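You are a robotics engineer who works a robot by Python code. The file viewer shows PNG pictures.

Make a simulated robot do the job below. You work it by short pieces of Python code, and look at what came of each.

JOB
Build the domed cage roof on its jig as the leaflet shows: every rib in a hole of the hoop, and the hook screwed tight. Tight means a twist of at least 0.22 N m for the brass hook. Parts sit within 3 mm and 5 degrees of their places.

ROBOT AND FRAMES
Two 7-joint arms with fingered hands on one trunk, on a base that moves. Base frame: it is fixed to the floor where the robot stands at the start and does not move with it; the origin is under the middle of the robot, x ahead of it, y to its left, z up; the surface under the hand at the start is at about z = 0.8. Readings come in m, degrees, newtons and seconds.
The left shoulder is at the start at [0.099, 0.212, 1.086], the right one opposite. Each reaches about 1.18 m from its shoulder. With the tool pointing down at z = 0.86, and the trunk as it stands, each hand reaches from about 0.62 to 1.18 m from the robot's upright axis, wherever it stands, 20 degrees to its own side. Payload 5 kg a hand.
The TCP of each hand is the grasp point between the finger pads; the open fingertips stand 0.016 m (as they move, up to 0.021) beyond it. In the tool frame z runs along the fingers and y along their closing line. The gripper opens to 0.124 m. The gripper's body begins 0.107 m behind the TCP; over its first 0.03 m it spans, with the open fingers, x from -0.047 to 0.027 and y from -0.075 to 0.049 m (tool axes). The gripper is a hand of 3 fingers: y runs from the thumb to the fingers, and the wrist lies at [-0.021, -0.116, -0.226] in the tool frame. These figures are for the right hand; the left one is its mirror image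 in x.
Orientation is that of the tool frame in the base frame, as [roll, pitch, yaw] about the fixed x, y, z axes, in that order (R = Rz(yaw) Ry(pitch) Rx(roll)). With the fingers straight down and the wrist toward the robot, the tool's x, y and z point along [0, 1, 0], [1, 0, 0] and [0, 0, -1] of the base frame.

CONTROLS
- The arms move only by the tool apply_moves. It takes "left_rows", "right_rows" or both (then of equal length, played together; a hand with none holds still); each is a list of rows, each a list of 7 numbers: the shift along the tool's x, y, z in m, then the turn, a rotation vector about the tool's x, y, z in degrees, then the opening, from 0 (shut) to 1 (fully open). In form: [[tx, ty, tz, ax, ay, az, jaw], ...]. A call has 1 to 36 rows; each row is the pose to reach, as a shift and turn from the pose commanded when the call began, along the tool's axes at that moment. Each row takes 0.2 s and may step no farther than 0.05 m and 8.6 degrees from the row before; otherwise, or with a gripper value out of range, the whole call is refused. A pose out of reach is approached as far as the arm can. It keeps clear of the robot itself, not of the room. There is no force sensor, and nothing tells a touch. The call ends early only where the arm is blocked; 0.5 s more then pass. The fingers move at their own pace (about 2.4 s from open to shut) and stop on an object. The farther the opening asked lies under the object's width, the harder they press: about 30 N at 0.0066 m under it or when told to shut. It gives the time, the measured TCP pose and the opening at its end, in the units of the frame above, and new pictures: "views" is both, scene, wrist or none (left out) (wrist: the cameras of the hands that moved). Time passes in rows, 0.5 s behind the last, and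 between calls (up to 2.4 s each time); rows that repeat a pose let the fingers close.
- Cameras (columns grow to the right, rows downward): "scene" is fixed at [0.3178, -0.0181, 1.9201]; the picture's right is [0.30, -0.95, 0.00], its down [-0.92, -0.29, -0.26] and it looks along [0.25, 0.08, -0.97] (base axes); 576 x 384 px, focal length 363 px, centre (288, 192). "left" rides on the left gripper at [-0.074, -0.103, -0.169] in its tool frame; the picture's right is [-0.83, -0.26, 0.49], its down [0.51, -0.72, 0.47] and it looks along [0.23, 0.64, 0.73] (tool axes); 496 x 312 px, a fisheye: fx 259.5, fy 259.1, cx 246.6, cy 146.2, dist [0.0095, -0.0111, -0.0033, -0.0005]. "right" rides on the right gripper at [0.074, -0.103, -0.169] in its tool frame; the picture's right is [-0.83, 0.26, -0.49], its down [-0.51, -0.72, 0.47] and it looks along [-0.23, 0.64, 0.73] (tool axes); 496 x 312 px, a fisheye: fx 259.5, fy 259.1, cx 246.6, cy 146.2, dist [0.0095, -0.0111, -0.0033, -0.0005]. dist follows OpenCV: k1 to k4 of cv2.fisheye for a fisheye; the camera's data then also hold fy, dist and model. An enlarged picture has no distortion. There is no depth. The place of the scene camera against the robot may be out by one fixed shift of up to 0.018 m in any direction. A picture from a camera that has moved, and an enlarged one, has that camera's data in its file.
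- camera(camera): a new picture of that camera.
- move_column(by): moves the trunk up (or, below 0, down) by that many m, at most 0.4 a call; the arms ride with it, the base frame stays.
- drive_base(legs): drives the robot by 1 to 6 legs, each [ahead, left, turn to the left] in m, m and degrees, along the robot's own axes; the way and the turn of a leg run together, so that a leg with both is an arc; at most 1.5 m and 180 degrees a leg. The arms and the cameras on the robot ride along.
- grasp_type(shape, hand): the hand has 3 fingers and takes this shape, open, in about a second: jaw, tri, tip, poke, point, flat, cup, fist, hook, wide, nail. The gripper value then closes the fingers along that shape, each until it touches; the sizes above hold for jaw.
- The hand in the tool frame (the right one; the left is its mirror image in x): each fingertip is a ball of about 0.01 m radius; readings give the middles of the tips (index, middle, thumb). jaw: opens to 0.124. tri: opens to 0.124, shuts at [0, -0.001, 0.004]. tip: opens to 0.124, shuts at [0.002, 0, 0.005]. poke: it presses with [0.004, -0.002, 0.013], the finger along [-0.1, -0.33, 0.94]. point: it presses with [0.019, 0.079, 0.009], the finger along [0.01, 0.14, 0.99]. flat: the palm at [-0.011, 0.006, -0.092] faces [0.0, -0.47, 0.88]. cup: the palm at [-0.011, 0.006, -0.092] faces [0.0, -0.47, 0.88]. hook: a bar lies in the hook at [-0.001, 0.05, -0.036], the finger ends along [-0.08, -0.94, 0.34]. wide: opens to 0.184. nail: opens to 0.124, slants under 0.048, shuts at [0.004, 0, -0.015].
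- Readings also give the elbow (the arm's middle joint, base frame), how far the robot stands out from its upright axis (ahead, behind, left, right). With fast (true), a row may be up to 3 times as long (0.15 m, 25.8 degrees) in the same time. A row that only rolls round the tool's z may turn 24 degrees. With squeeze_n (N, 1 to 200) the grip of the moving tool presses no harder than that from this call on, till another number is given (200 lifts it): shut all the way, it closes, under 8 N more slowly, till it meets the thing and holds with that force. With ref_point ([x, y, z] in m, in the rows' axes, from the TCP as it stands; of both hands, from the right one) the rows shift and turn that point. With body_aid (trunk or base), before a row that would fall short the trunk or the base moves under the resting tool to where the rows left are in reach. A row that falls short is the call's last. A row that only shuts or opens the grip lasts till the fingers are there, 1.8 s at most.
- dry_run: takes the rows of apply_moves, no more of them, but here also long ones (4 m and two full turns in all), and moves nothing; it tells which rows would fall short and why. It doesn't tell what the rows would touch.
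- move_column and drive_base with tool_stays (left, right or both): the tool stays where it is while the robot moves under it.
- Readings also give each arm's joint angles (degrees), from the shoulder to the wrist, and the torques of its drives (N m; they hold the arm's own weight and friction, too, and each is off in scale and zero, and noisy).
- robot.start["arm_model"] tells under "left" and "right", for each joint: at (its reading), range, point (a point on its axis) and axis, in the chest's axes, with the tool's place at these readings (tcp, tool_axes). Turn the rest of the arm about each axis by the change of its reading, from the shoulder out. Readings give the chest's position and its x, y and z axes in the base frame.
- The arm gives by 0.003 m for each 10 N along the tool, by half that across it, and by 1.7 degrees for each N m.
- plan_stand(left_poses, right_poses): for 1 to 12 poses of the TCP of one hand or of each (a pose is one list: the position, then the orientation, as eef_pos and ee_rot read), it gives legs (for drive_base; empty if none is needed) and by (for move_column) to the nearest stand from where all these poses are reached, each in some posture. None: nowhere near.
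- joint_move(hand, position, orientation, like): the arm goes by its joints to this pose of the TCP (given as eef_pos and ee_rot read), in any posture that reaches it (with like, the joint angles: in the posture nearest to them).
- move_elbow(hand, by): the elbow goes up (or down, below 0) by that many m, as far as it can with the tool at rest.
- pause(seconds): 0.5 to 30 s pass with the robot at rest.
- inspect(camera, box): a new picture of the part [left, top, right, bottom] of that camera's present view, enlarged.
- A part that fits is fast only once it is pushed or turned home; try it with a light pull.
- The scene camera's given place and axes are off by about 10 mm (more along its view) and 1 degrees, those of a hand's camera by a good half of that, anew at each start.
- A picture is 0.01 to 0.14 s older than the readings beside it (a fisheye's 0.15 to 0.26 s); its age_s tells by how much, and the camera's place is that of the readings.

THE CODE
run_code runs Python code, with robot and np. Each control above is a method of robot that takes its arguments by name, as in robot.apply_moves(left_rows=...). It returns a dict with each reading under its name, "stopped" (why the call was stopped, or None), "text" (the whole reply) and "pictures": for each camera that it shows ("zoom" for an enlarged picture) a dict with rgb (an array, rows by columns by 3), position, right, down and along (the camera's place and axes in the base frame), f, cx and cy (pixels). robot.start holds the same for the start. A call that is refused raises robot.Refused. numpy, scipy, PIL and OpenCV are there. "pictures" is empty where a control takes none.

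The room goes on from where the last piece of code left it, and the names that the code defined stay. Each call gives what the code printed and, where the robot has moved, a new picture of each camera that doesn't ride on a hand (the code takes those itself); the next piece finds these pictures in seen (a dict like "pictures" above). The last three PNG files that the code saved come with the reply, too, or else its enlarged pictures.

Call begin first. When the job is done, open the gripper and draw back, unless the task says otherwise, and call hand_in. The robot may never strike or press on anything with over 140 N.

Request:
begin()

```text
The code runs in /workdir/runs/start0.
t: 0.0
left_eef_pos: [0.6768, 0.2073, 1.0453]
left_ee_rot: [180.0, 0.0, 90.0]
left_finger_gap: 0.1237
left_shape: jaw
left_fingertips: [[-0.0089, 0.0711, 0.0036], [0.0155, 0.0707, 0.0058], [0.0002, -0.0721, 0.0017]]
left_joint angles: [101.8, 43.6, -32.3, 124.1, 58.0, -115.2, 51.4]
left_joint torques: [48.59, 8.17, 17.3, -0.47, -1.41, 0.74, -0.67]
left_elbow: [0.4407, 0.5254, 0.9631]
right_eef_pos: [0.6508, -0.2816, 1.0725]
right_ee_rot: [180.0, 0.0, 90.0]
right_finger_gap: 0.1235
right_shape: jaw
right_fingertips: [[0.0092, 0.0711, 0.0043], [-0.0168, 0.0728, 0.005], [-0.0001, -0.072, 0.0018]]
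right_joint angles: [106.0, 57.1, -33.7, 124.5, -111.1, 107.9, -130.5]
right_joint torques: [26.76, 8.7, 13.3, -1.67, -0.85, -1.11, 0.08]
right_elbow: [0.3665, -0.6014, 1.021]
trunk travel left (down, up): [-0.275, 0.288]
robot x, y, heading: [0.0009, -0.0002, 0.2]
stands out: [0.771, 0.297, 0.621, 0.698]
chest position: [0.0827, -0.0006, 1.0981]
chest axes: [[0.8074, 0.0, -0.59], [0.0, 1.0, 0.0], [0.59, 0.0, 0.8074]]
at 0 s; pictures: scene
```

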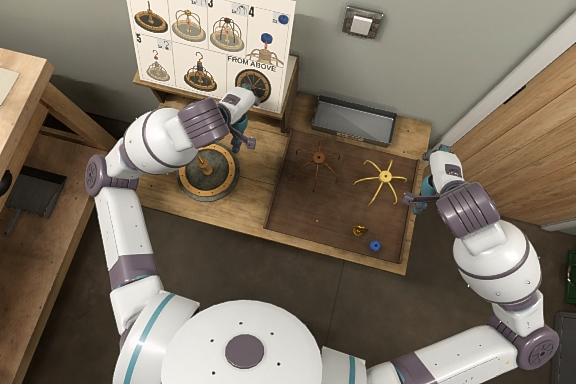

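```python
from PIL import Image
import cv2, json
print(robot.start.keys())
print(robot.start['arm_model'])
def save(p,name):
    Image.fromarray(np.asarray(p['rgb']).astype(np.uint8)).save(name)
r=robot.inspect(camera='scene',box=[120,0,310,120]); save(r['pictures']['zoom'],'a.png')
print({k:v for k,v in r['pictures']['zoom'].items() if k!='rgb'}, r['pictures']['zoom']['rgb'].shape)
r=robot.inspect(camera='scene',box=[270,120,430,270]); save(r['pictures']['zoom'],'b.png')
r=robot.inspect(camera='scene',box=[160,120,280,210]); save(r['pictures']['zoom'],'c.png')
```

```text
dict_keys(['stopped', 'text', 't', 'left_eef_pos', 'left_ee_rot', 'left_finger_gap', 'left_shape', 'left_fingertips', 'left_joint angles', 'left_joint torques', 'left_elbow', 'right_eef_pos', 'right_ee_rot', 'right_finger_gap', 'right_shape', 'right_fingertips', 'right_joint angles', 'right_joint torques', 'right_elbow', 'trunk travel left (down, up)', 'robot x, y, heading', 'stands out', 'chest position', 'chest axes', 'pictures', 'arm_model'])
{'left': {'at': [101.85, 43.56, -32.27, 124.07, 57.99, -115.17, 51.35], 'range': [[-66.0, 170.0], [-23.0, 147.0], [-147.0, 147.0], [2.0, 144.0], [-164.0, 164.0], [-115.0, 115.0], [-172.0, 172.0]], 'point': [[0.02, 0.1279, 0.0], [0.02, 0.2117, 0.0], [0.1218, 0.3106, 0.0214], [0.366, 0.5275, 0.1036], [0.3565, 0.4404, 0.2201], [0.2836, 0.2282, 0.4197], [0.3362, 0.2282, 0.4038]], 'axis': [[0.0, -1.0, 0.0], [-0.2053, 0.0, 0.9787], [-0.7092, -0.6891, -0.1488], [0.6799, -0.6127, -0.403], [0.2429, 0.7066, -0.6646], [-0.2264, -0.625, -0.7471], [-0.957, -0.0001, 0.2901]], 'slides': [False, False, False, False, False, False, False], 'tcp': [0.5101, 0.2068, 0.3059], 'tool_axes': [[-0.0003, 1.0, -0.0005], [0.8076, 0.0005, 0.5897], [0.5897, -0.0002, -0.8076]]}, 'right': {'at':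 [105.98, 57.1, -33.68, 124.5, -111.11, 107.93, -130.49], 'range': [[-66.0, 170.0], [-23.0, 147.0], [-147.0, 147.0], [2.0, 144.0], [-164.0, 164.0], [-115.0, 115.0], [-172.0, 172.0]], 'point': [[0.02, -0.128, 0.0], [0.02, -0.2117, 0.0], [0.0949, -0.3322, 0.0215], [0.2777, -0.6026, 0.1049], [0.2812, -0.519, 0.2243], [0.2464, -0.3017, 0.4286], [0.2991, -0.3017, 0.4127]], 'axis': [[0.0, -1.0, 0.0], [0.2754, 0.0, -0.9613], [0.5222, -0.8396, 0.1496], [-0.8244, -0.452, 0.3407], [-0.1158, 0.7238, 0.6802], [-0.22, 0.6491, -0.7282], [0.9572, -0.0002, -0.2893]], 'slides': [False, False, False, False, False, False, False], 'tcp': [0.473, -0.2804, 0.3149], 'tool_axes': [[0.0002, 1.0, -0.0002], [0.8071, 0.0, 0.5903], [0.5903, -0.0003, -0.8071]]}}
{'position': array([ 0.3178, -0.0181,  1.9201]), 'right': array([ 0.3042, -0.9526,  0.    ]), 'down': array([-0.9203, -0.2939, -0.2581]), 'along': array([ 0.2458,  0.0785, -0.9661]), 'f': 1099.2, 'cx': 509.3, 'cy': 582.1, 'age_s': 0.051} (384, 576, 3)
at 0 s; pictures: a.png, b.png, c.png
```

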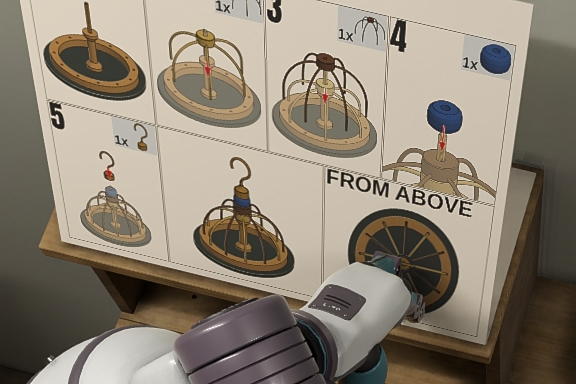

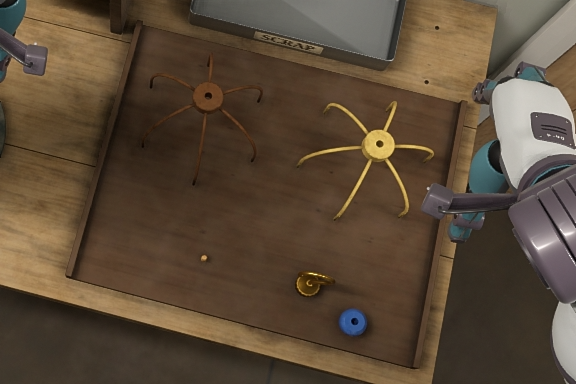

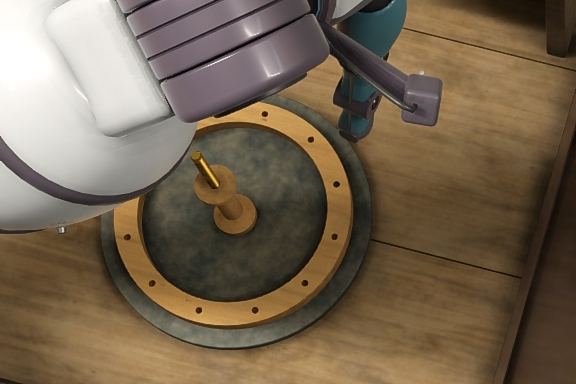

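```python
r=robot.camera(camera='left'); save(r['pictures']['left'],'a.png'); print({k:v for k,v in r['pictures']['left'].items() if k!='rgb'})
r=robot.camera(camera='right'); save(r['pictures']['right'],'b.png')
r=robot.inspect(camera='scene',box=[125,0,225,66]); save(r['pictures']['zoom'],'c.png')
```

```text
{'position': array([0.5738, 0.1338, 1.2134]), 'right': array([-0.2617, -0.8308, -0.4913]), 'down': array([-0.7217,  0.5064, -0.4718]), 'along': array([ 0.6407,  0.2311, -0.7321]), 'f': 259.5, 'cx': 246.6, 'cy': 146.2, 'fy': 259.1, 'dist': array([ 0.0095, -0.0111, -0.0033, -0.0005]), 'model': 'fisheye', 'age_s': 0.215}
at 0 s; pictures: a.png, b.png, c.png
```

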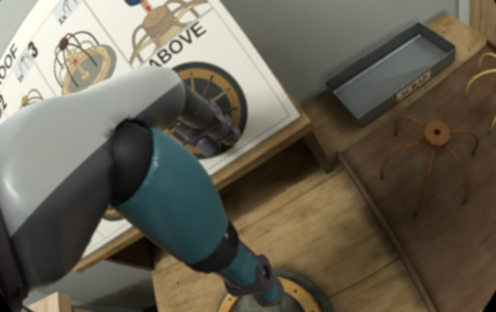

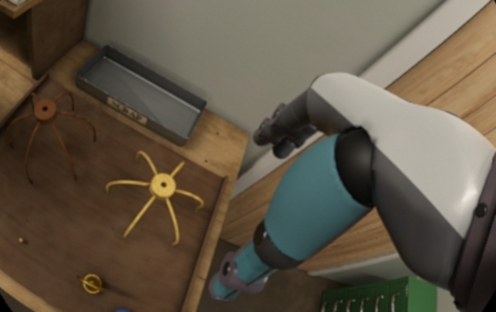

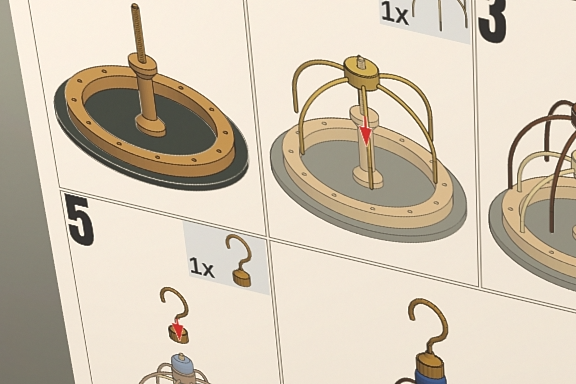

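```python
r=robot.inspect(camera='scene',box=[305,200,401,264]); save(r['pictures']['zoom'],'a.png')
r=robot.inspect(camera='scene',box=[275,132,371,196]); save(r['pictures']['zoom'],'b.png')
r=robot.inspect(camera='scene',box=[335,146,431,210]); save(r['pictures']['zoom'],'c.png')
```

```text
at 0 s; pictures: a.png, b.png, c.png
```

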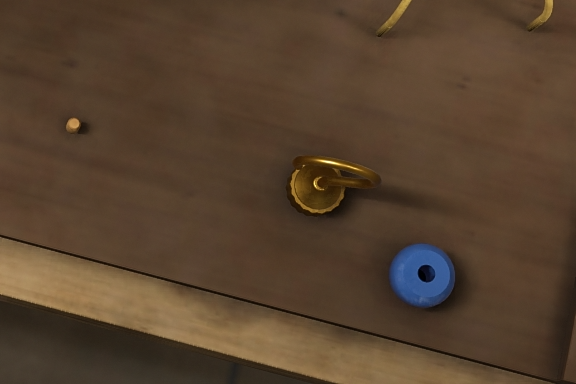

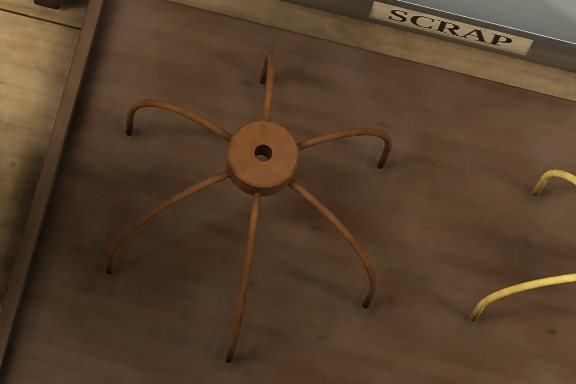

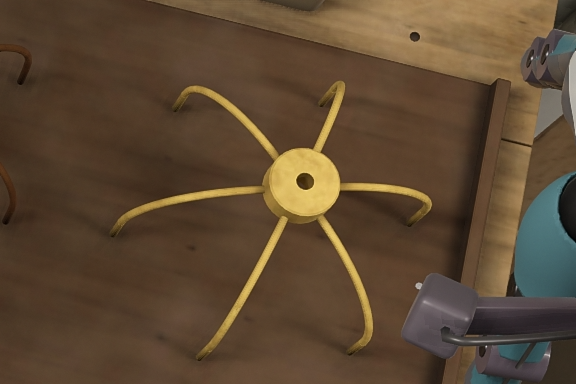

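```python
from scipy.spatial.transform import Rotation as Rot, Slerp
np.set_printoptions(precision=4,suppress=True,linewidth=160)
def RM(e): return Rot.from_euler('xyz',e,degrees=True).as_matrix()
def EU(R): return Rot.from_matrix(R).as_euler('xyz',degrees=True)
def Rz(a): return Rot.from_euler('z',a,degrees=True).as_matrix()
def Rx(a): return Rot.from_euler('x',a,degrees=True).as_matrix()
def Ry(a): return Rot.from_euler('y',a,degrees=True).as_matrix()
def ray(p,u,v):
    x=(u-p['cx'])/p['f']; y=(v-p['cy'])/p.get('fy',p['f'])
    if p.get('model')=='fisheye':
        td=np.hypot(x,y); th=td; k=p['dist']
        for _ in range(20):
            th=td/(1+k[0]*th**2+k[1]*th**4+k[2]*th**6+k[3]*th**8)
        s=np.tan(th)/max(td,1e-9); x*=s;y*=s
    d=np.array(p['along'])+x*np.array(p['right'])+y*np.array(p['down'])
    return np.array(p['position'],float),d/np.linalg.norm(d)
def proj(p,X):
    X=np.asarray(X,float); d=X-np.array(p['position'])
    x=d@np.array(p['right']);y=d@np.array(p['down']);z=d@np.array(p['along'])
    if p.get('model')=='fisheye':
        r=np.hypot(x,y); th=np.arctan2(r,z); k=p['dist']
        td=th*(1+k[0]*th**2+k[1]*th**4+k[2]*th**6+k[3]*th**8)
        a=td*x/r;b=td*y/r
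    else: a=x/z;b=y/z
    return np.stack([p['cx']+p['f']*a,p['cy']+p.get('fy',p['f'])*b],-1)
def onz(p,u,v,z):
    o,d=ray(p,u,v); return o+d*(z-o[2])/d[2]
def tri(obs):
    A=np.zeros((3,3));b=np.zeros(3)
    for p,u,v in obs:
        o,d=ray(p,u,v);M=np.eye(3)-np.outer(d,d);A+=M;b+=M@o
    X=np.linalg.solve(A,b)
    return X,[np.round(proj(p,X)-[u,v],1) for p,u,v in obs]
S0=robot.start['pictures']['scene']
L0=robot.camera(camera='left')['pictures']['left'];R0=robot.camera(camera='right')['pictures']['right']
print('leaflet corner',tri([(S0,281,113),(L0,298,117)]))
print('brown hub',tri([(S0,318.8,157.5),(L0,437,131),(R0,45,109)]))
print('yellow hub',tri([(S0,385.8,176.2),(R0,163,184)]))
print('hook',tri([(S0,357.8,231.5),(R0,92,284)]))
print('peg',tri([(S0,317,221),(R0,22,240)]))
print('jig',onz(S0,209,170.5,0.81))
for uv in [(140,205),(405,275),(432,122),(263,228),(404,263),(293,127),(420,160)]: print(uv,onz(S0,*uv,0.8))
```

```text
leaflet corner (array([0.7593, 0.1396, 1.0024]), [array([1.3, 1.3]), array([-4.6,  0. ])])
brown hub (array([ 0.6957, -0.0029,  0.9172]), [array([3.5, 2.6]), array([-5.6,  1. ]), array([-2.7, -3.3])])
yellow hub (array([ 0.77  , -0.2218,  0.7507]), [array([ 0.3, -0.3]), array([-0.7,  0.5])])
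hook (array([ 0.5379, -0.1801,  0.8135]), [array([2.5, 3.2]), array([-3.8, -7. ])])
peg (array([ 0.5341, -0.0474,  0.7941]), [array([0.8, 2.9]), array([-0.5, -5.8])])
jig [0.5911 0.3362 0.81  ]
(140, 205) [0.4196 0.5065 0.8   ]
(405, 275) [ 0.4634 -0.3417  0.8   ]
(432, 122) [ 0.9831 -0.3152  0.8   ]
(263, 228) [0.4685 0.1118 0.8   ]
(404, 263) [ 0.4973 -0.3308  0.8   ]
(293, 127) [0.8231 0.1257 0.8   ]
(420, 160) [ 0.8376 -0.3059  0.8   ]
at 0 s; pictures: none, as the robot has not moved
```

```python
r=robot.inspect(camera='left',box=[0,0,200,126]); save(r['pictures']['zoom'],'a.png');print({k:v for k,v in r['pictures']['zoom'].items() if k!='rgb'}, r['pictures']['zoom']['rgb'].shape)
r=robot.inspect(camera='right',box=[100,140,220,250]); save(r['pictures']['zoom'],'b.png');print({k:v for k,v in r['pictures']['zoom'].items() if k!='rgb'}, r['pictures']['zoom']['rgb'].shape)
r=robot.inspect(camera='right',box=[60,255,150,312]); save(r['pictures']['zoom'],'c.png')
P=lambda x,y,z,yaw:[x,y,z,180,0,yaw]
print(robot.plan_stand(right_poses=[P(.71,0,.9,90),P(.72,-.2,.9,90),P(.54,-.17,.83,90),P(.52,-.22,.83,90),P(.59,.336,.92,90),P(.59,.336,1.05,90)])['text'])
print(robot.plan_stand(left_poses=[P(.71,0,.9,90),P(.72,-.2,.9,90),P(.54,-.17,.83,90),P(.52,-.22,.83,90),P(.59,.336,.92,90),P(.59,.336,1.05,90)])['text'])
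```

```text
{'position': array([0.5738, 0.1338, 1.2134]), 'right': array([-0.2617, -0.8308, -0.4913]), 'down': array([-0.7217,  0.5064, -0.4718]), 'along': array([ 0.6407,  0.2311, -0.7321]), 'f': 240.2, 'cx': 514.8, 'cy': 514.8, 'age_s': 0.215} (496, 496, 3)
{'position': array([ 0.5465, -0.2064,  1.2428]), 'right': array([ 0.2611, -0.8297,  0.4934]), 'down': array([-0.7219, -0.5071, -0.4708]), 'along': array([ 0.6408, -0.2332, -0.7314]), 'f': 866.1, 'cx': 584.7, 'cy': 51.9, 'age_s': 0.207} (496, 496, 3)
legs: []
by: 0.2
legs: []
by: 0.0
at 0 s; pictures: scene, a.png, b.png, c.png
```

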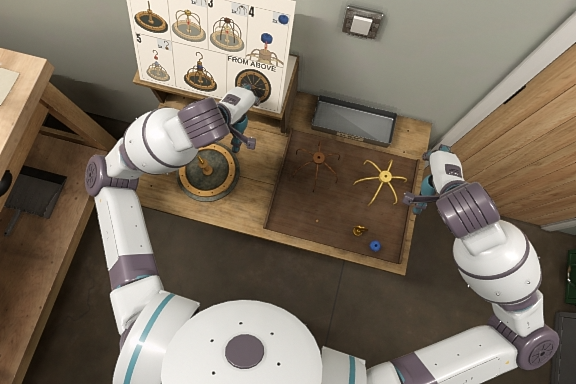

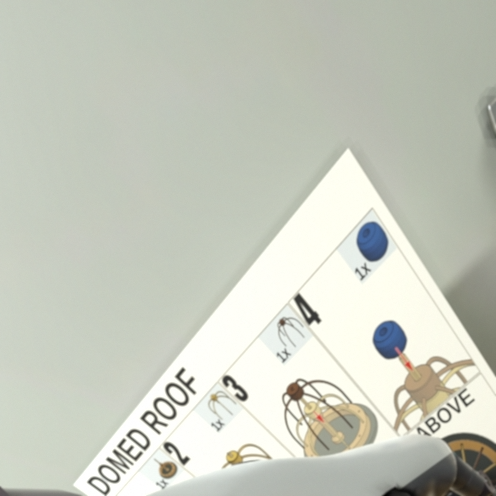

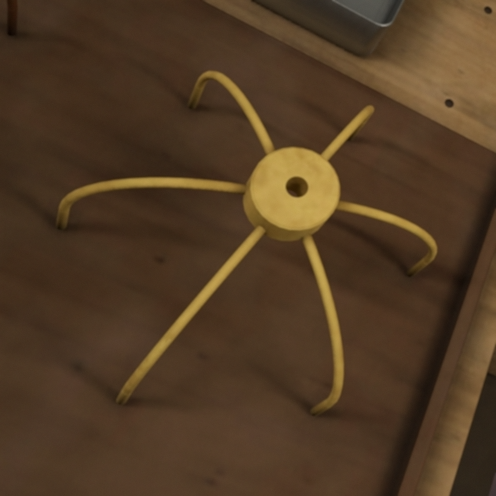

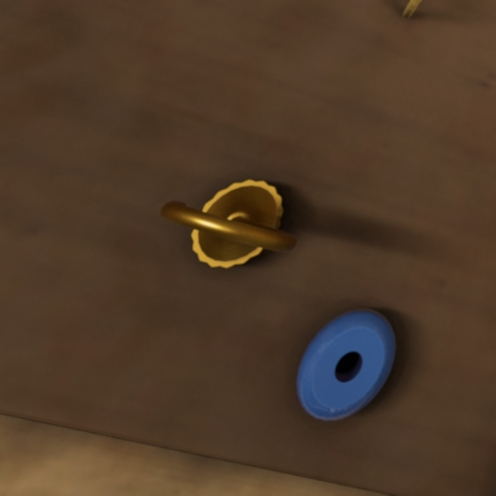

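```python
st=dict(robot.start)
cmd={h:(np.array(st[h+'_eef_pos'],float),RM(st[h+'_ee_rot'])) for h in('left','right')}
jaw={'left':1.0,'right':1.0}
def upd(r):
    for k,v in r.items():
        if k not in('pictures',): st[k]=v
def meas(h): return np.array(st[h+'_eef_pos'],float),RM(st[h+'_ee_rot'])
def sync(h): cmd[h]=meas(h)
def path(h,wps,step=0.03,astep=6.0):
    # wps: list of (p,R,jaw) ; returns list of absolute poses
    p0,R0=cmd[h];j0=jaw[h];out=[]
    for p,R,j in wps:
        p=p0 if p is None else np.array(p,float); R=R0 if R is None else R; j=j0 if j is None else j
        rv=Rot.from_matrix(R0.T@R).as_rotvec()
        n=max(1,int(np.ceil(max(np.linalg.norm(p-p0)/step,np.degrees(np.linalg.norm(rv))/astep)-1e-6)))
        for i in range(1,n+1):
            s=i/n; out.append((p0+(p-p0)*s,R0@Rot.from_rotvec(rv*s).as_matrix(),j))
        p0,R0,j0=p,R,j
    return out
def torows(h,poses):
    p0,R0=cmd[h]
    return [list(map(float,np.r_[R0.T@(p-p0),np.degrees(Rot.from_matrix(R0.T@R).as_rotvec()),j])) for p,R,j in poses]
def show(h):
    p,R=meas(h);pc,Rc=cmd[h]
    print(h,'t',st['t'],'pos',p,'rot',np.array(st[h+'_ee_rot']),'gap',st[h+'_finger_gap'],'| err mm',np.round((p-pc)*1000,1),'deg',np.round(np.degrees(Rot.from_matrix(R@Rc.T).as_rotvec()),2))
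def play(h,poses,quiet=False,**kw):
    r=None
    while poses:
        # chunk so that rotvec stays < 170 deg
        ch=[]
        for q in poses[:36]:
            if np.degrees(np.linalg.norm(Rot.from_matrix(cmd[h][1].T@q[1]).as_rotvec()))>170: break
            ch.append(q)
        poses=poses[len(ch):]
        r=robot.apply_moves(**{h+'_rows':torows(h,ch)},**kw); upd(r)
        jaw[h]=ch[-1][2]
        pm,Rm=meas(h)
        bad=np.linalg.norm(pm-ch[-1][0])>0.012 or np.degrees(np.linalg.norm(Rot.from_matrix(Rm.T@ch[-1][1]).as_rotvec()))>4
        if r['stopped'] or bad:
            print('STOPPED/SHORT',r['stopped'],'\n',r['text'][:500]); print('target',ch[-1][0],EU(ch[-1][1])); sync(h); show(h); raise RuntimeError('stopped')
        cmd[h]=(ch[-1][0].copy(),ch[-1][1].copy())
    if not quiet: show(h)
    return r
def go(h,p=None,R=None,j=None,step=0.03,astep=6.0,quiet=False,**kw):
    return play(h,path(h,[(p,R,j)],step,astep),quiet=quiet,**kw)
def dry(h,wps):
    ps=path(h,wps,0.1,20)[:36]
    return robot.dry_run(**{h+'_rows':torows(h,ps)})['text']
def D(yaw): return RM([180,0,yaw])
def cam(c): 
    r=robot.camera(camera=c); return r['pictures'][c]
def zoom(c,box): return robot.inspect(camera=c,box=[int(round(b)) for b in box])['pictures']['zoom']
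print(dry('left',[([0.58,0.25,1.15],D(90),1)]))
print(dry('left',[([0.60,0.30,1.2],Ry(-35)@D(90),1)]))
```

```text
every row is in reach
left fingertips at the last pose, as now bent (base frame): [[0.649, 0.241, 1.145], [0.649, 0.266, 1.144], [0.506, 0.249, 1.147]]
every row is in reach
left fingertips at the last pose, as now bent (base frame): [[0.659, 0.291, 1.236], [0.659, 0.316, 1.235], [0.541, 0.3, 1.156]]
at 0 s; pictures: scene
```

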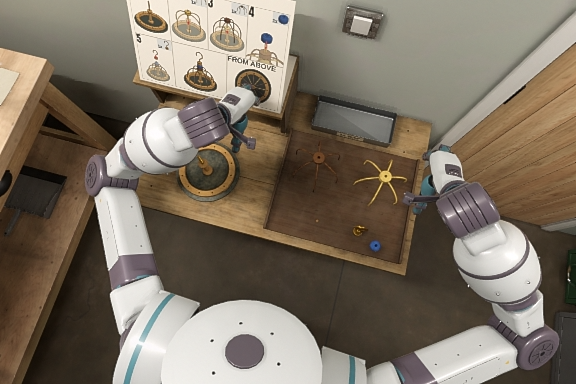

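```python
go('left',[0.59,0.25,1.13],D(90))
go('left',[0.57,0.42,1.17],Rz(25)@Ry(-20)@D(90))
L=cam('left');save(L,'a.png'); print(st['left_elbow'],st['left_joint angles'])
```

```text
left t 1.6 pos [0.588  0.2492 1.1273] rot [180.   0.  90.] gap 0.1238 | err mm [-2.  -0.8 -2.7] deg [0. 0. 0.]
left t 3.4 pos [0.5678 0.4214 1.1682] rot [160.3  -0.1 115.2] gap 0.1238 | err mm [-2.2  1.4 -1.8] deg [-0.04  0.31  0.2 ]
[0.1883, 0.683, 1.1105] [127.4, 82.4, -47.5, 135.5, 65.2, -103.2, 64.1]
at 3 s; pictures: scene, a.png
```

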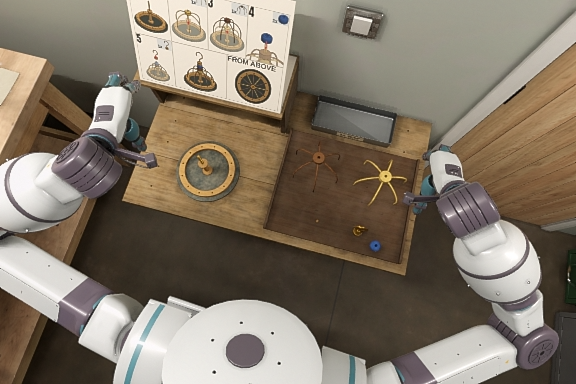

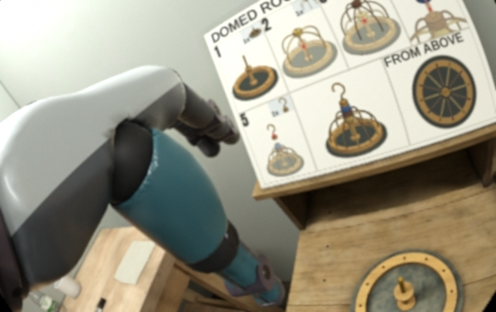

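```python
save(zoom('left',[205,0,345,110]),'a.png')
save(zoom('left',[300,70,410,170]),'b.png')
save(zoom('scene',[215,50,299,112]),'c.png')
```

```text
at 3 s; pictures: a.png, b.png, c.png
```

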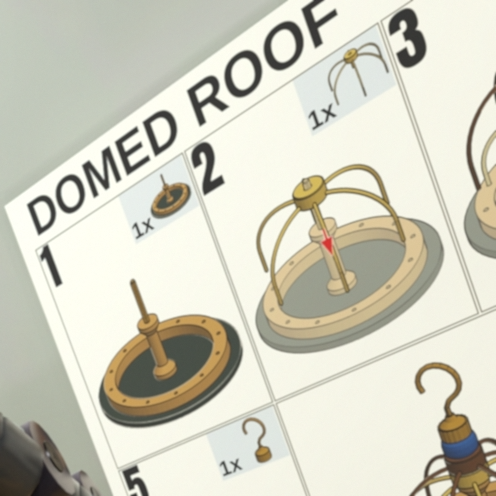

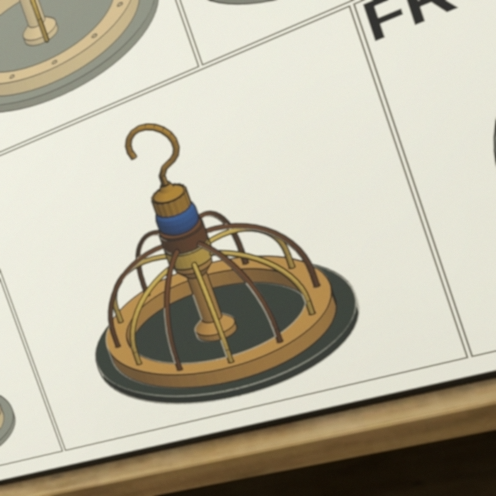

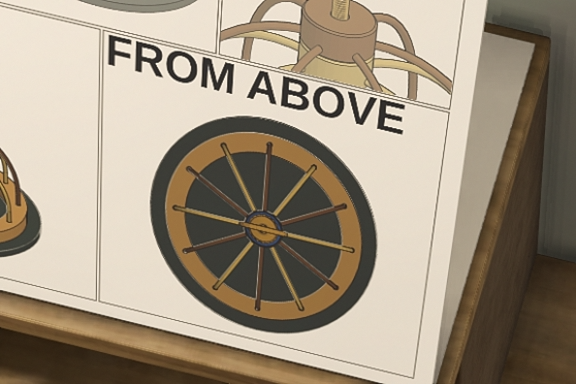

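```python
save(zoom('left',[335,0,475,70]),'a.png')
save(zoom('left',[240,90,320,185]),'b.png')
Zj=zoom('scene',[161,138,257,202]);save(Zj,'c.png')
```

```text
at 3 s; pictures: a.png, b.png, c.png
```

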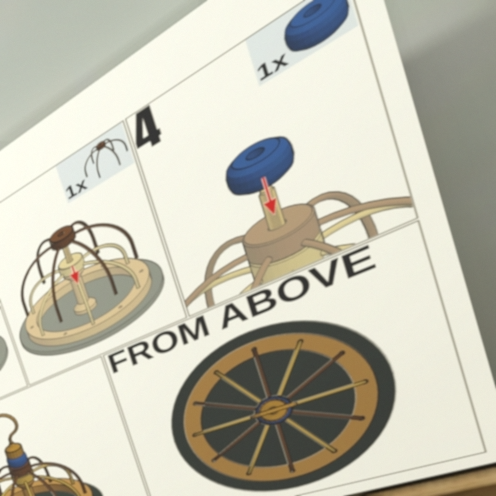

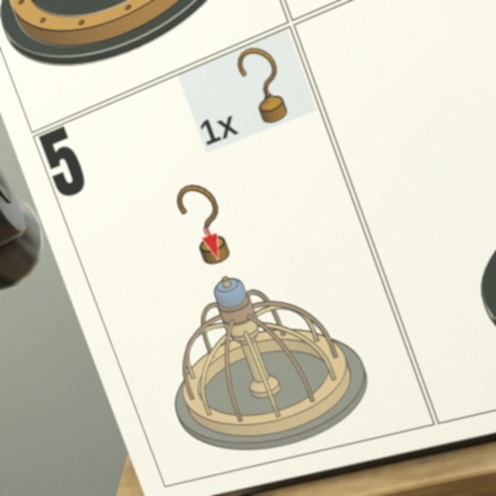

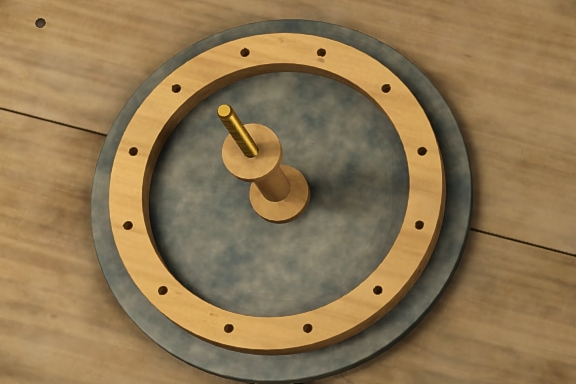

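```python
from scipy.optimize import least_squares
AM=robot.start['arm_model']
def chest(): return np.array(st['chest position'],float),np.array(st['chest axes'],float).T
def fk(h,q,ch=None,full=False):
    m=AM[h];R=np.eye(3);t=np.zeros(3);pts=[]
    for i in range(7):
        a=np.array(m['axis'][i]);a=a/np.linalg.norm(a);p=np.array(m['point'][i])
        pts.append(R@p+t)
        Ri=Rot.from_rotvec(a*np.radians(q[i]-m['at'][i])).as_matrix()
        t=R@(p-Ri@p)+t;R=R@Ri
    cp,cR=ch or chest()
    P=cR@(R@np.array(m['tcp'])+t)+cp; RR=cR@R@np.array(m['tool_axes']).T
    if full: return P,RR,np.array([cR@x+cp for x in pts])
    return P,RR
for h in('left','right'):
    P,RR,pts=fk(h,st[h+'_joint angles'],full=True);print(P,EU(RR),meas(h)[0],st[h+'_ee_rot']);print(pts)
def ik(h,p,R,q0,ch=None,margin=3):
    rg=np.array(AM[h]['range']);lo=rg[:,0]+margin;hi=rg[:,1]-margin
    q0=np.clip(q0,lo+.01,hi-.01)
    def f(q):
        P,RR=fk(h,q,ch);return np.r_[(P-p)*1000,np.degrees(Rot.from_matrix(RR@R.T).as_rotvec())*5,(q-q0)*0.01]
    s=least_squares(f,q0,bounds=(lo,hi),max_nfev=40)
    return s.x,np.linalg.norm(s.fun[:6])
cp,cR=chest()
import time;t0=time.time()
for dx in(0,-0.12,-0.24,-0.34):
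    ch=(cp+[dx,0,0],cR)
    for name,p in(('jig',[.59,.336,.95]),('hook',[.54,-.17,.83])):
        q0,e=ik('right',np.array(p),D(90),np.array(st['right_joint angles']),ch)
        ok=[]
        for sg in(-1,1):
            q=q0;y=90
            while abs(y-90)<150:
                q2,e2=ik('right',np.array(p),D(y+sg*15),q,ch)
                if e2>1:break
                q=q2;y+=sg*15
            ok.append(y)
        print(dx,name,round(e,1),ok,np.round(q0))
print(time.time()-t0)
```

```text
[0.5682 0.4211 1.1675] [160.2296   0.0383 115.0237] [0.5678 0.4214 1.1682] [160.3, -0.1, 115.2]
[[0.1001 0.1278 1.084 ]
 [0.1001 0.2116 1.084 ]
 [0.1192 0.3539 1.0845]
 [0.1892 0.6823 1.1102]
 [0.2686 0.5952 1.196 ]
 [0.3912 0.3623 1.3405]
 [0.4329 0.3817 1.3105]]
[ 0.6515 -0.2805  1.0721] [-179.9694   -0.0446   89.9959] [ 0.6517 -0.2803  1.0728] [180.0, 0.0, 90.0]
[[ 0.1001 -0.1281  1.0839]
 [ 0.1001 -0.2118  1.0839]
 [ 0.1735 -0.3322  1.0571]
 [ 0.3708 -0.6022  1.0168]
 [ 0.4438 -0.5189  1.1115]
 [ 0.5358 -0.302   1.2977]
 [ 0.569  -0.3019  1.2538]]
0 jig 0.0 [45, 165] [ 124.   -8.  -77.   99. -128.  111.  -84.]
0 hook 39.8 [90, 90] [ 126.   62.  -93.  141. -124.   83.  -98.]
-0.12 jig 0.0 [45, 150] [ 125.   -7.  -77.   85. -131.  101.  -97.]
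-0.12 hook 0.0 [-60, 135] [  87.   51.  -48.  131. -137.   96. -119.]
-0.24 jig 0.0 [60, 135] [ 125.  -10.  -75.   65. -133.   91. -110.]
-0.24 hook 0.0 [-60, 120] [  93.   44.  -50.  114. -138.   90. -128.]
-0.34 jig 0.0 [90, 120] [ 128.  -18.  -76.   39. -130.   79. -123.]
-0.34 hook 0.0 [-60, 120] [  97.   37.  -52.   97. -138.   85. -136.]
16.527657747268677
at 3 s; pictures: none, as the robot has not moved
```

```python
for dx in(-0.12,-0.2):
    ch=(cp+[dx,0,0],cR)
    for name,p in(('jig',[.59,.336,.95]),('bead',[.52,-.22,.82]),('yel',[.72,-.2,.88])):
        q0,e=ik('left',np.array(p),D(80),np.array(robot.start['left_joint angles']),ch)
        ok=[]
        for sg in(-1,1):
            q=q0;y=80
            while abs(y-80)<150:
                q2,e2=ik('left',np.array(p),D(y+sg*15),q,ch)
                if e2>1:break
                q=q2;y+=sg*15
            ok.append(y)
        print(dx,name,round(e,1),ok,np.round(q0))
```

```text
-0.12 jig 0.0 [-70, 215] [ 81.  54. -17. 118.  60. -97.  26.]
-0.12 bead 0.0 [-70, 170] [ 100.    7.  -71.  111.   31. -106.   72.]
-0.12 yel 0.0 [-55, 170] [106.   4. -60.  84.  33. -93.  52.]
-0.2 jig 0.0 [-70, 230] [ 88.  48. -23. 106.  56. -95.  20.]
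-0.2 bead 0.0 [-70, 185] [  99.    5.  -65.  101.   28. -100.   62.]
-0.2 yel 0.0 [-10, 155] [109.  -0. -58.  69.  34. -85.  44.]
at 3 s; pictures: none, as the robot has not moved
```

```python
t0=st['t']
r=robot.drive_base(legs=[[-0.07,0,0]]);upd(r);print(r['stopped'],st['t']-t0,st['robot x, y, heading']);t0=st['t']
if not r['stopped']:
    r=robot.drive_base(legs=[[-0.08,0,0]]);upd(r);print(r['stopped'],st['t']-t0,st['robot x, y, heading'])
print(r['text']); print({k:v for k,v in r['pictures']['scene'].items() if k!='rgb'})
sync('left');sync('right')
```

```text
None 1.6 [-0.0702, 0.0005, -0.2]
None 1.7000000000000002 [-0.1498, -0.0007, -0.3]
t: 6.7
left_eef_pos: [0.4185, 0.421, 1.1673]
left_ee_rot: [160.1, -0.1, 114.9]
left_finger_gap: 0.1238
left_shape: jaw
left_fingertips: [[-0.0089, 0.0711, 0.0036], [0.0161, 0.0722, 0.0052], [0.0002, -0.0721, 0.0017]]
left_joint angles: [127.4, 82.5, -47.5, 135.6, 65.1, -103.2, 64.0]
left_joint torques: [25.31, 0.71, 16.02, -8.62, -2.32, 0.66, -0.64]
left_elbow: [0.0386, 0.6833, 1.1117]
right_eef_pos: [0.4997, -0.2812, 1.0725]
right_ee_rot: [180.0, 0.0, 89.9]
right_finger_gap: 0.1239
right_shape: jaw
right_fingertips: [[0.0092, 0.0711, 0.0043], [-0.0168, 0.0728, 0.005], [-0.0001, -0.072, 0.0018]]
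right_joint angles: [106.2, 57.0, -33.6, 124.4, -111.0, 108.1, -130.5]
right_joint torques: [27.14, 8.46, 12.17, -0.97, -0.67, -0.92, 0.03]
right_elbow: [0.2185, -0.6032, 1.0195]
trunk travel left (down, up): [-0.273, 0.29]
robot x, y, heading: [-0.1498, -0.0007, -0.3]
stands out: [0.747, 0.297, 0.768, 0.698]
chest position: [-0.0664, -0.0002, 1.0965]
chest axes: [[0.806, -0.0015, -0.5919], [0.0018, 1.0, 0.0], [0.5919, -0.0011, 0.806]]
{'position': array([ 0.3178, -0.0181,  1.9201]), 'right': array([ 0.3042, -0.9526,  0.    ]), 'down': array([-0.9203, -0.2939, -0.2581]), 'along': array([ 0.2458,  0.0785, -0.9661]), 'f': 362.6, 'cx': 288.0, 'cy': 192.0, 'age_s': 0.02}
at 7 s; pictures: scene
```

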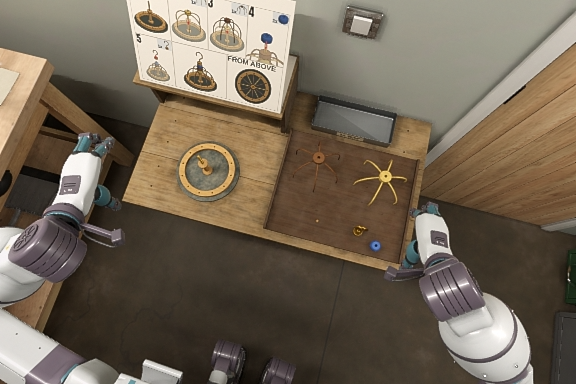

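```python
CAM={'left':dict(p=np.array([-0.074,-0.103,-0.169])),'right':dict(p=np.array([0.074,-0.103,-0.169]))}
for h in('left','right'):
    c=cam(h);p,R=meas(h)
    Rc=np.array([c['right'],c['down'],c['along']]).T
    CAM[h]['p']=R.T@(np.array(c['position'])-p);CAM[h]['R']=R.T@Rc;CAM[h]['intr']={k:c[k] for k in('f','fy','cx','cy','dist','model')}
    print(CAM[h]['p'],CAM[h]['R'].T)
def vcam(h,p,R):
    Rc=R@CAM[h]['R'];d=dict(CAM[h]['intr']);d.update(position=p+R@CAM[h]['p'],right=Rc[:,0],down=Rc[:,1],along=Rc[:,2]);return d
def lookpose(h,R,X,uv,dist):
    c=vcam(h,np.zeros(3),R);o,d=ray(c,*uv);return np.array(X)-d*dist-o
J=np.array([.591,.336,.83])
for R,uv,ds in [(D(90),(365,165),.38),(D(60),(365,165),.38),(D(130),(365,165),.38),(Ry(-20)@D(90),(365,200),.36),(Rx(20)@D(90),(350,120),.38),(Rx(-20)@D(100),(380,180),.38)]:
    print(lookpose('left',R,J,uv,ds))
go('left',[0.5,0.44,1.1],D(90))
go('left',lookpose('left',D(90),J,(365,165),.38),D(90))
robot.pause(seconds=0.5)
L=cam('left');save(L,'a.png')
```

```text
[-0.0733 -0.1016 -0.1689] [[-0.8304 -0.2596  0.4929]
 [ 0.5058 -0.7223  0.4715]
 [ 0.2338  0.6408  0.7312]]
[ 0.0739 -0.102  -0.1697] [[-0.8297  0.2618 -0.4929]
 [-0.5076 -0.7212  0.4713]
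 [-0.2321  0.6413  0.7314]]
[0.5371 0.455  1.0048]
[0.6038 0.466  1.0048]
[0.4732 0.3925 1.0048]
[0.524  0.4298 0.99  ]
[0.4806 0.4126 1.0077]
[0.5432 0.5127 0.9624]
left t 8.3 pos [0.4976 0.4404 1.1   ] rot [-179.8    0.1   89.7] gap 0.1238 | err mm [-2.4  0.4  0. ] deg [-0.1  0.2 -0.3]
left t 9.6 pos [0.5349 0.4551 1.005 ] rot [-180.     0.    89.8] gap 0.1238 | err mm [-2.2  0.1  0.2] deg [ 0.   0.  -0.2]
at 10 s; pictures: scene, a.png
```

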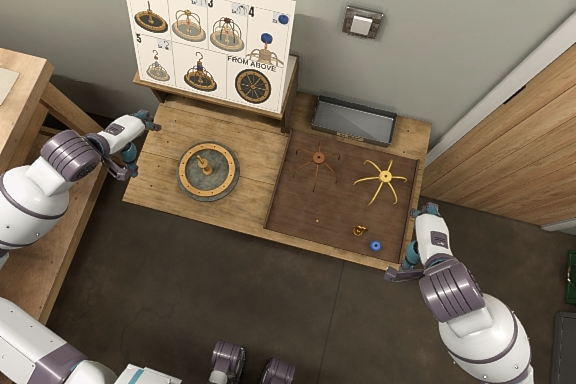

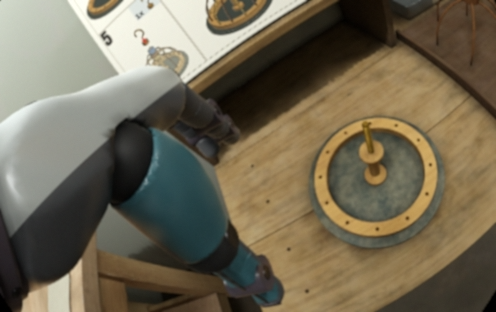

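```python
r=robot.camera(camera='left');print(r.keys()); print(r['text'])
for i in range(4):
    r=robot.pause(seconds=0.5);upd(r);p,R=meas('left');c=cam('left');Rc=np.array([c['right'],c['down'],c['along']]).T
    print(p,st['left_ee_rot'],R.T@(c['position']-p),c['position'],c['along'])
Z=zoom('left',[310,108,442,240]);save(Z,'a.png');print({k:v for k,v in Z.items() if k!='rgb'})
```

```text
dict_keys(['stopped', 'text', 'taken', 'pictures'])
taken
[0.5353 0.4552 1.0049] [-180.0, 0.0, 89.8] [-0.0738 -0.1012 -0.1711] [0.4338 0.3818 1.176 ] [ 0.6415  0.2305 -0.7317]
[0.5353 0.4552 1.0049] [-180.0, 0.0, 89.8] [-0.0738 -0.1012 -0.1711] [0.4338 0.3818 1.176 ] [ 0.6415  0.2305 -0.7317]
[0.5353 0.4552 1.0049] [-180.0, 0.0, 89.8] [-0.0738 -0.1012 -0.1711] [0.4338 0.3818 1.176 ] [ 0.6415  0.2304 -0.7317]
[0.5353 0.4552 1.0049] [-180.0, 0.0, 89.8] [-0.0738 -0.1012 -0.1711] [0.4338 0.3818 1.176 ] [ 0.6415  0.2304 -0.7317]
{'position': array([0.4338, 0.3818, 1.176 ]), 'right': array([-0.2638, -0.8293, -0.4925]), 'down': array([-0.7203,  0.509 , -0.4712]), 'along': array([ 0.6415,  0.2304, -0.7317]), 'f': 664.4, 'cx': -166.3, 'cy': 150.1, 'age_s': 0.23}
at 12 s; pictures: scene, a.png
```

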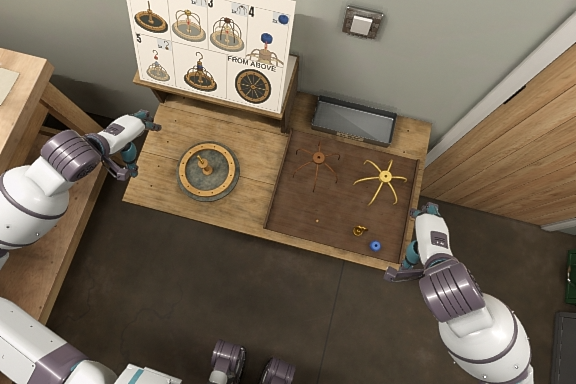

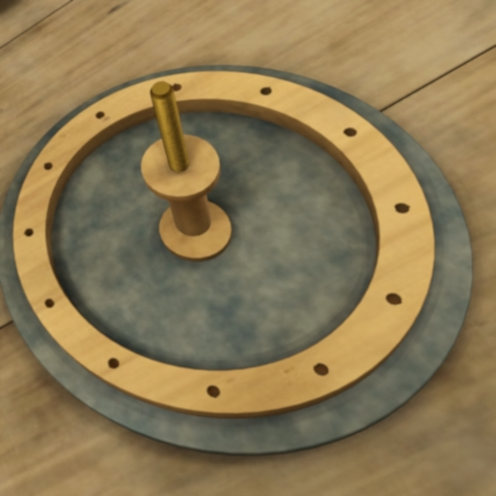

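```python
from scipy import ndimage as ndi
def gray(p): return np.asarray(p['rgb']).astype(float)@[.4,.45,.15]
def blobs(p,k=21,thr=0.3,amin=8,amax=600):
    g=gray(p);bg=cv2.morphologyEx(g.astype(np.float32),cv2.MORPH_CLOSE,cv2.getStructuringElement(cv2.MORPH_ELLIPSE,(k,k)))
    d=(bg-g)/np.maximum(bg,1);lab,n=ndi.label(d>thr);out=[]
    for i,sl in enumerate(ndi.find_objects(lab)):
        m=lab==i+1;a=m.sum()
        if a<amin or a>amax: continue
        m2=ndi.binary_dilation(m,iterations=2);pk=np.percentile(d[m],60)
        w=np.clip((d-0.15*pk)/(0.65*pk),0,1)*m2
        yy,xx=np.nonzero(w);ww=w[yy,xx];cx=(xx*ww).sum()/ww.sum();cy=(yy*ww).sum()/ww.sum()
        C=np.cov(np.array([xx,yy]),aweights=ww);ev=np.linalg.eigvalsh(C)
        if bg[m].mean()<110 or ev[1]/max(ev[0],1e-6)>9: continue
        out.append((cx,cy,ww.sum(),4*np.sqrt(ev[1]),4*np.sqrt(ev[0])))
    return np.array(out)
def draw(p,pts=(),name='a.png',col=(255,0,0),sc=2,lines=(),pts2=()):
    im=cv2.resize(np.ascontiguousarray(p['rgb']).astype(np.uint8),None,fx=sc,fy=sc,interpolation=cv2.INTER_CUBIC)
    T=lambda q:(int(round(((q[0]+.5)*sc-.5)*16)),int(round(((q[1]+.5)*sc-.5)*16)))
    for q in pts: cv2.circle(im,T(q),24,col,-1,cv2.LINE_AA,4)
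    for q in pts2: cv2.circle(im,T(q),24,(0,255,255),-1,cv2.LINE_AA,4)
    for l in lines: cv2.polylines(im,[np.array([T(q) for q in l],np.int32)],False,(0,255,0),1,cv2.LINE_AA,4)
    if name: Image.fromarray(im).save(name)
    return im
print(blobs(Z));print(blobs(Zj))
def rest(): upd(robot.pause(seconds=0.5))
def boxfor(h,c,X,pad=4):
    uv=proj(c,X);lo=uv.min(0)-pad;hi=uv.max(0)+pad
    W,H=(576,384) if h=='scene' else (496,312)
    return [max(0,lo[0]),max(0,lo[1]),min(W,hi[0]),min(H,hi[1])]
def circ(c,r,n=48,ph=0): a=np.radians(ph)+np.arange(n)*2*np.pi/n;return np.array(c)+np.c_[r*np.cos(a),r*np.sin(a),0*a]
views=[]
def rec(h,Zs,tag):
    v=dict(h=h,Z=Zs,tag=tag,meas=meas(h),cmd=cmd[h],q=np.array(st[h+'_joint angles']),ch=chest());views.append(v);return v
rec('left',Z,'hoop')
b=blobs(Z);print(np.array([onz(Z,u,v,.82) for u,v in b[:,:2]]))
```

```text
[[113.5687   8.8858  41.8789  12.7158   4.6827]
 [ 33.9989  25.1551  37.0148  12.2627   4.4669]
 [265.4802  90.6614  73.6404  11.8995   8.3691]
 [ 99.5762 114.6217  49.0846   9.4186   7.1495]
 [385.6119 130.7431 242.962   31.769   10.8573]
 [349.7029 131.7189  90.5069  13.3439   9.0339]
 [ 47.7093 165.734   53.9026   9.3499   7.9225]
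 [420.8546 181.4864  30.8499   8.9105   4.6916]
 [170.943  199.9445  61.5863  10.3155   8.6538]
 [430.6296 206.3284  50.8036  14.0047   4.9606]
 [401.5703 207.6974 120.3599  15.3008  10.4042]
 [436.1096 228.3864  84.8325  16.5375   7.2045]
 [ 28.4568 231.9685  56.8634   9.4829   8.1623]
 [436.8542 242.2143  39.8554   9.6092   5.5823]
 [435.038  267.0192  44.7019  12.8245   4.7023]
 [393.3343 298.5324 146.5388  16.6554  11.5382]
 [ 48.9631 302.7498  68.7953   9.9363   9.3579]
 [349.0739 311.0238  54.6489  13.8898   5.246 ]
 [ 54.82   343.8942  48.7615  10.9045   6.0119]
 [113.1408 362.9951  97.422   11.8264  11.0416]
 [320.6636 369.0085 143.8536  15.6671  12.0088]
 [212.8763 390.9247 123.6608  14.0506  11.5467]
 [115.9856 389.361   53.8903  11.7178   6.4297]]
[[ 39.969   22.5165  83.3068  10.8235  10.0413]
 [314.3498  28.0156  53.9169  10.6868   6.8773]
 [380.1207  42.4662  20.0721   8.3405   3.757 ]
 [244.4948  52.1279  64.0857   9.6056   8.7313]
 [321.0217  52.0763  60.4045   9.4211   8.4428]
 [175.8292  88.0591  65.5149   9.5472   8.9591]
 [385.6878  87.8991  66.1278   9.7644   8.8283]
 [119.3248 135.3258  68.9721  14.9108   7.1089]
 [132.9101 151.0608  63.8097   9.5455   8.7203]
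 [421.6556 150.8247  65.4983   9.7063   8.8191]
 [ 87.2337 199.0452  50.7028   9.2773   7.3309]
 [418.9285 224.5813  64.5327   9.4903   8.9285]
 [127.5404 225.0579  68.1643   9.9665   8.8983]
 [162.3594 290.0547  69.9019  10.1886   8.9072]
 [377.32   289.7857  66.5599   9.6346   9.0324]
 [228.3002 327.9505  69.3322  10.0448   8.9742]
 [307.2246 327.8151  68.6646   9.7384   9.167 ]
 [143.601  337.0167  72.9863  14.7256   6.6607]]
[[0.7238 0.2854 0.82  ]
 [0.7475 0.3299 0.82  ]
 [0.6223 0.2569 0.82  ]
 [0.6601 0.3311 0.82  ]
 [0.5738 0.2323 0.82  ]
 [0.5814 0.2435 0.82  ]
 [0.6469 0.372  0.82  ]
 [0.5459 0.2386 0.82  ]
 [0.5926 0.3285 0.82  ]
 [0.5345 0.2435 0.82  ]
 [0.5393 0.2523 0.82  ]
 [0.5254 0.2486 0.82  ]
 [0.615  0.4009 0.82  ]
 [0.5203 0.2525 0.82  ]
 [0.5118 0.2602 0.82  ]
 [0.5073 0.281  0.82  ]
 [0.5729 0.4098 0.82  ]
 [0.5099 0.2978 0.82  ]
 [0.5522 0.4172 0.82  ]
 [0.5317 0.3964 0.82  ]
 [0.4939 0.322  0.82  ]
 [0.5029 0.3642 0.82  ]
 [0.5204 0.4015 0.82  ]]
at 12 s; pictures: none, as the robot has not moved
```

```python
HOOP=dict(c=np.array([.577,.326,.82]),r=.083,ph=3.0)
def holes(H=None): H=H or HOOP;return circ(H['c'],H['r'],12,H['ph'])
def match(Z,pred,tol=9,maxs=60):
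    b=blobs(Z,k=25)[:,:2];best=None
    for i in range(len(pred)):
        for j in range(len(b)):
            s=b[j]-pred[i]
            if np.linalg.norm(s)>maxs: continue
            d=np.linalg.norm((pred+s)[:,None]-b[None],axis=2).min(1);sc=np.minimum(d,14).sum()
            if best is None or sc<best[0]: best=(sc,s)
    pr=pred+best[1]
    for t in(14,tol,4):
        d=np.linalg.norm(pr[:,None]-b[None],axis=2);idx=np.nonzero(d.min(1)<t)[0];m=b[d.argmin(1)[idx]]
        if len(idx)>=6:
            Hm,_=cv2.findHomography(pred[idx],m,0);pr=cv2.perspectiveTransform(pred[None],Hm)[0]
    return idx,m
def hoopview(h):
    rest();c=cam(h);Z=zoom(h,boxfor(h,c,circ(HOOP['c'],.092),3));v=rec(h,Z,'hoop')
    v['idx'],v['uv']=match(Z,proj(Z,holes()));print(len(v['idx']),'holes');return v
v=views[0];v['idx'],v['uv']=match(Z,proj(Z,holes()));print(v['idx'])
J=HOOP['c']
plan=[(D(60),(365,165),.39),(D(75),(370,110),.40),(Ry(-20)@D(90),(365,200),.38),(Rx(20)@D(90),(350,120),.39),(D(130),(365,165),.39),(D(160),(365,165),.39),(Rx(-15)@D(120),(380,180),.41),(Ry(12)@D(100),(370,110),.40)]
for R,uv,ds in plan:
    p=lookpose('left',R,J,uv,ds);print(p)
ims=[]
for R,uv,ds in plan:
    p=lookpose('left',R,J,uv,ds)
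    assert p[2]>0.985 and p[0]<0.62
    go('left',p,R);v=hoopview('left');ims.append(draw(v['Z'],v['uv'],None,sc=1))
Image.fromarray(np.vstack([np.hstack(ims[:4]),np.hstack(ims[4:])])).save('a.png')
```

```text
[ 0  1  2  3  4  5  6  7  8  9 10]
[0.5869 0.4591 1.0038]
[0.5095 0.5195 0.9731]
[0.4977 0.4209 0.9958]
[0.461  0.4013 1.0059]
[0.4553 0.3808 1.0038]
[0.4442 0.3126 1.0038]
[0.4799 0.4735 1.0008]
[0.469  0.4728 0.9995]
left t 13.7 pos [0.5847 0.4581 1.0028] rot [180.    0.2  60. ] gap 0.1238 | err mm [-2.2 -1.  -1. ] deg [-0.17  0.1  -0.  ]
12 holes
Traceback (most recent call last):
  File "code16", line 29, in <module>
    assert p[2]>0.985 and p[0]<0.62
           ^^^^^^^^^^^^^^^^^^^^^^^^
AssertionError
at 14 s; pictures: scene, 056_zoom.png
```

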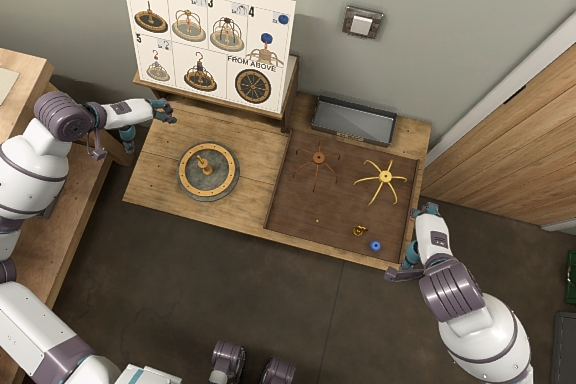

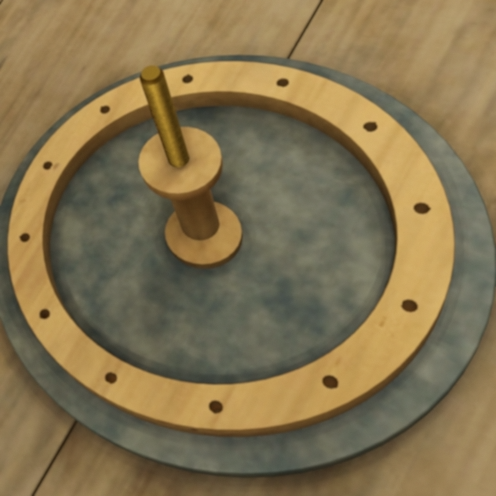

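```python
plan[1]=(D(80),(370,120),.42)
for R,uv,ds in plan[1:]:
    p=lookpose('left',R,J,uv,ds)
    assert p[2]>0.985 and p[0]<0.62
    go('left',p,R);v=hoopview('left');ims.append(draw(v['Z'],v['uv'],None,sc=1));print(st['left_elbow'])
Image.fromarray(np.vstack([np.hstack(ims[:4]),np.hstack(ims[4:])])).save('a.png')
```

```text
left t 16.1 pos [0.4876 0.5089 1.0001] rot [179.9   0.   80.2] gap 0.1238 | err mm [-3.9 -0.9  2.1] deg [-0.02 -0.1   0.2 ]
11 holes
[-0.0262, 0.688, 1.0958]
left t 17.9 pos [0.4963 0.4213 0.9986] rot [159.8   0.   90. ] gap 0.1238 | err mm [-1.4  0.4  2.8] deg [-0.  -0.2  0. ]
12 holes
[-0.0521, 0.6917, 1.1035]
left t 19.8 pos [0.46   0.4011 1.0081] rot [179.7 -20.1  90. ] gap 0.1238 | err mm [-1.  -0.2  2.2] deg [ 0.1  -0.28 -0.1 ]
12 holes
[0.0876, 0.6707, 1.0766]
left t 22.4 pos [0.4534 0.3813 1.0049] rot [180.    0.2 130. ] gap 0.1238 | err mm [-1.9  0.5  1.1] deg [-0.15 -0.13  0.  ]
12 holes
[0.1121, 0.6577, 1.0721]
left t 24.7 pos [0.4424 0.3116 1.0047] rot [179.9   0.  160.1] gap 0.1238 | err mm [-1.8 -1.   0.9] deg [ 0.09 -0.03  0.1 ]
12 holes
[0.1797, 0.6051, 1.2268]
left t 27.8 pos [0.4789 0.4727 1.0003] rot [-172.4   13.   121.2] gap 0.1239 | err mm [-1.  -0.8 -0.5] deg [-0.03 -0.05  0.34]
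11 holes
[-0.0063, 0.689, 1.0991]
left t 29.8 pos [0.4679 0.4733 1.0003] rot [-168.    -2.    99.8] gap 0.1239 | err mm [-1.1  0.5  0.8] deg [-0.1   0.16  0.02]
12 holes
[0.0318, 0.6833, 1.1133]
at 30 s; pictures: scene, a.png
```

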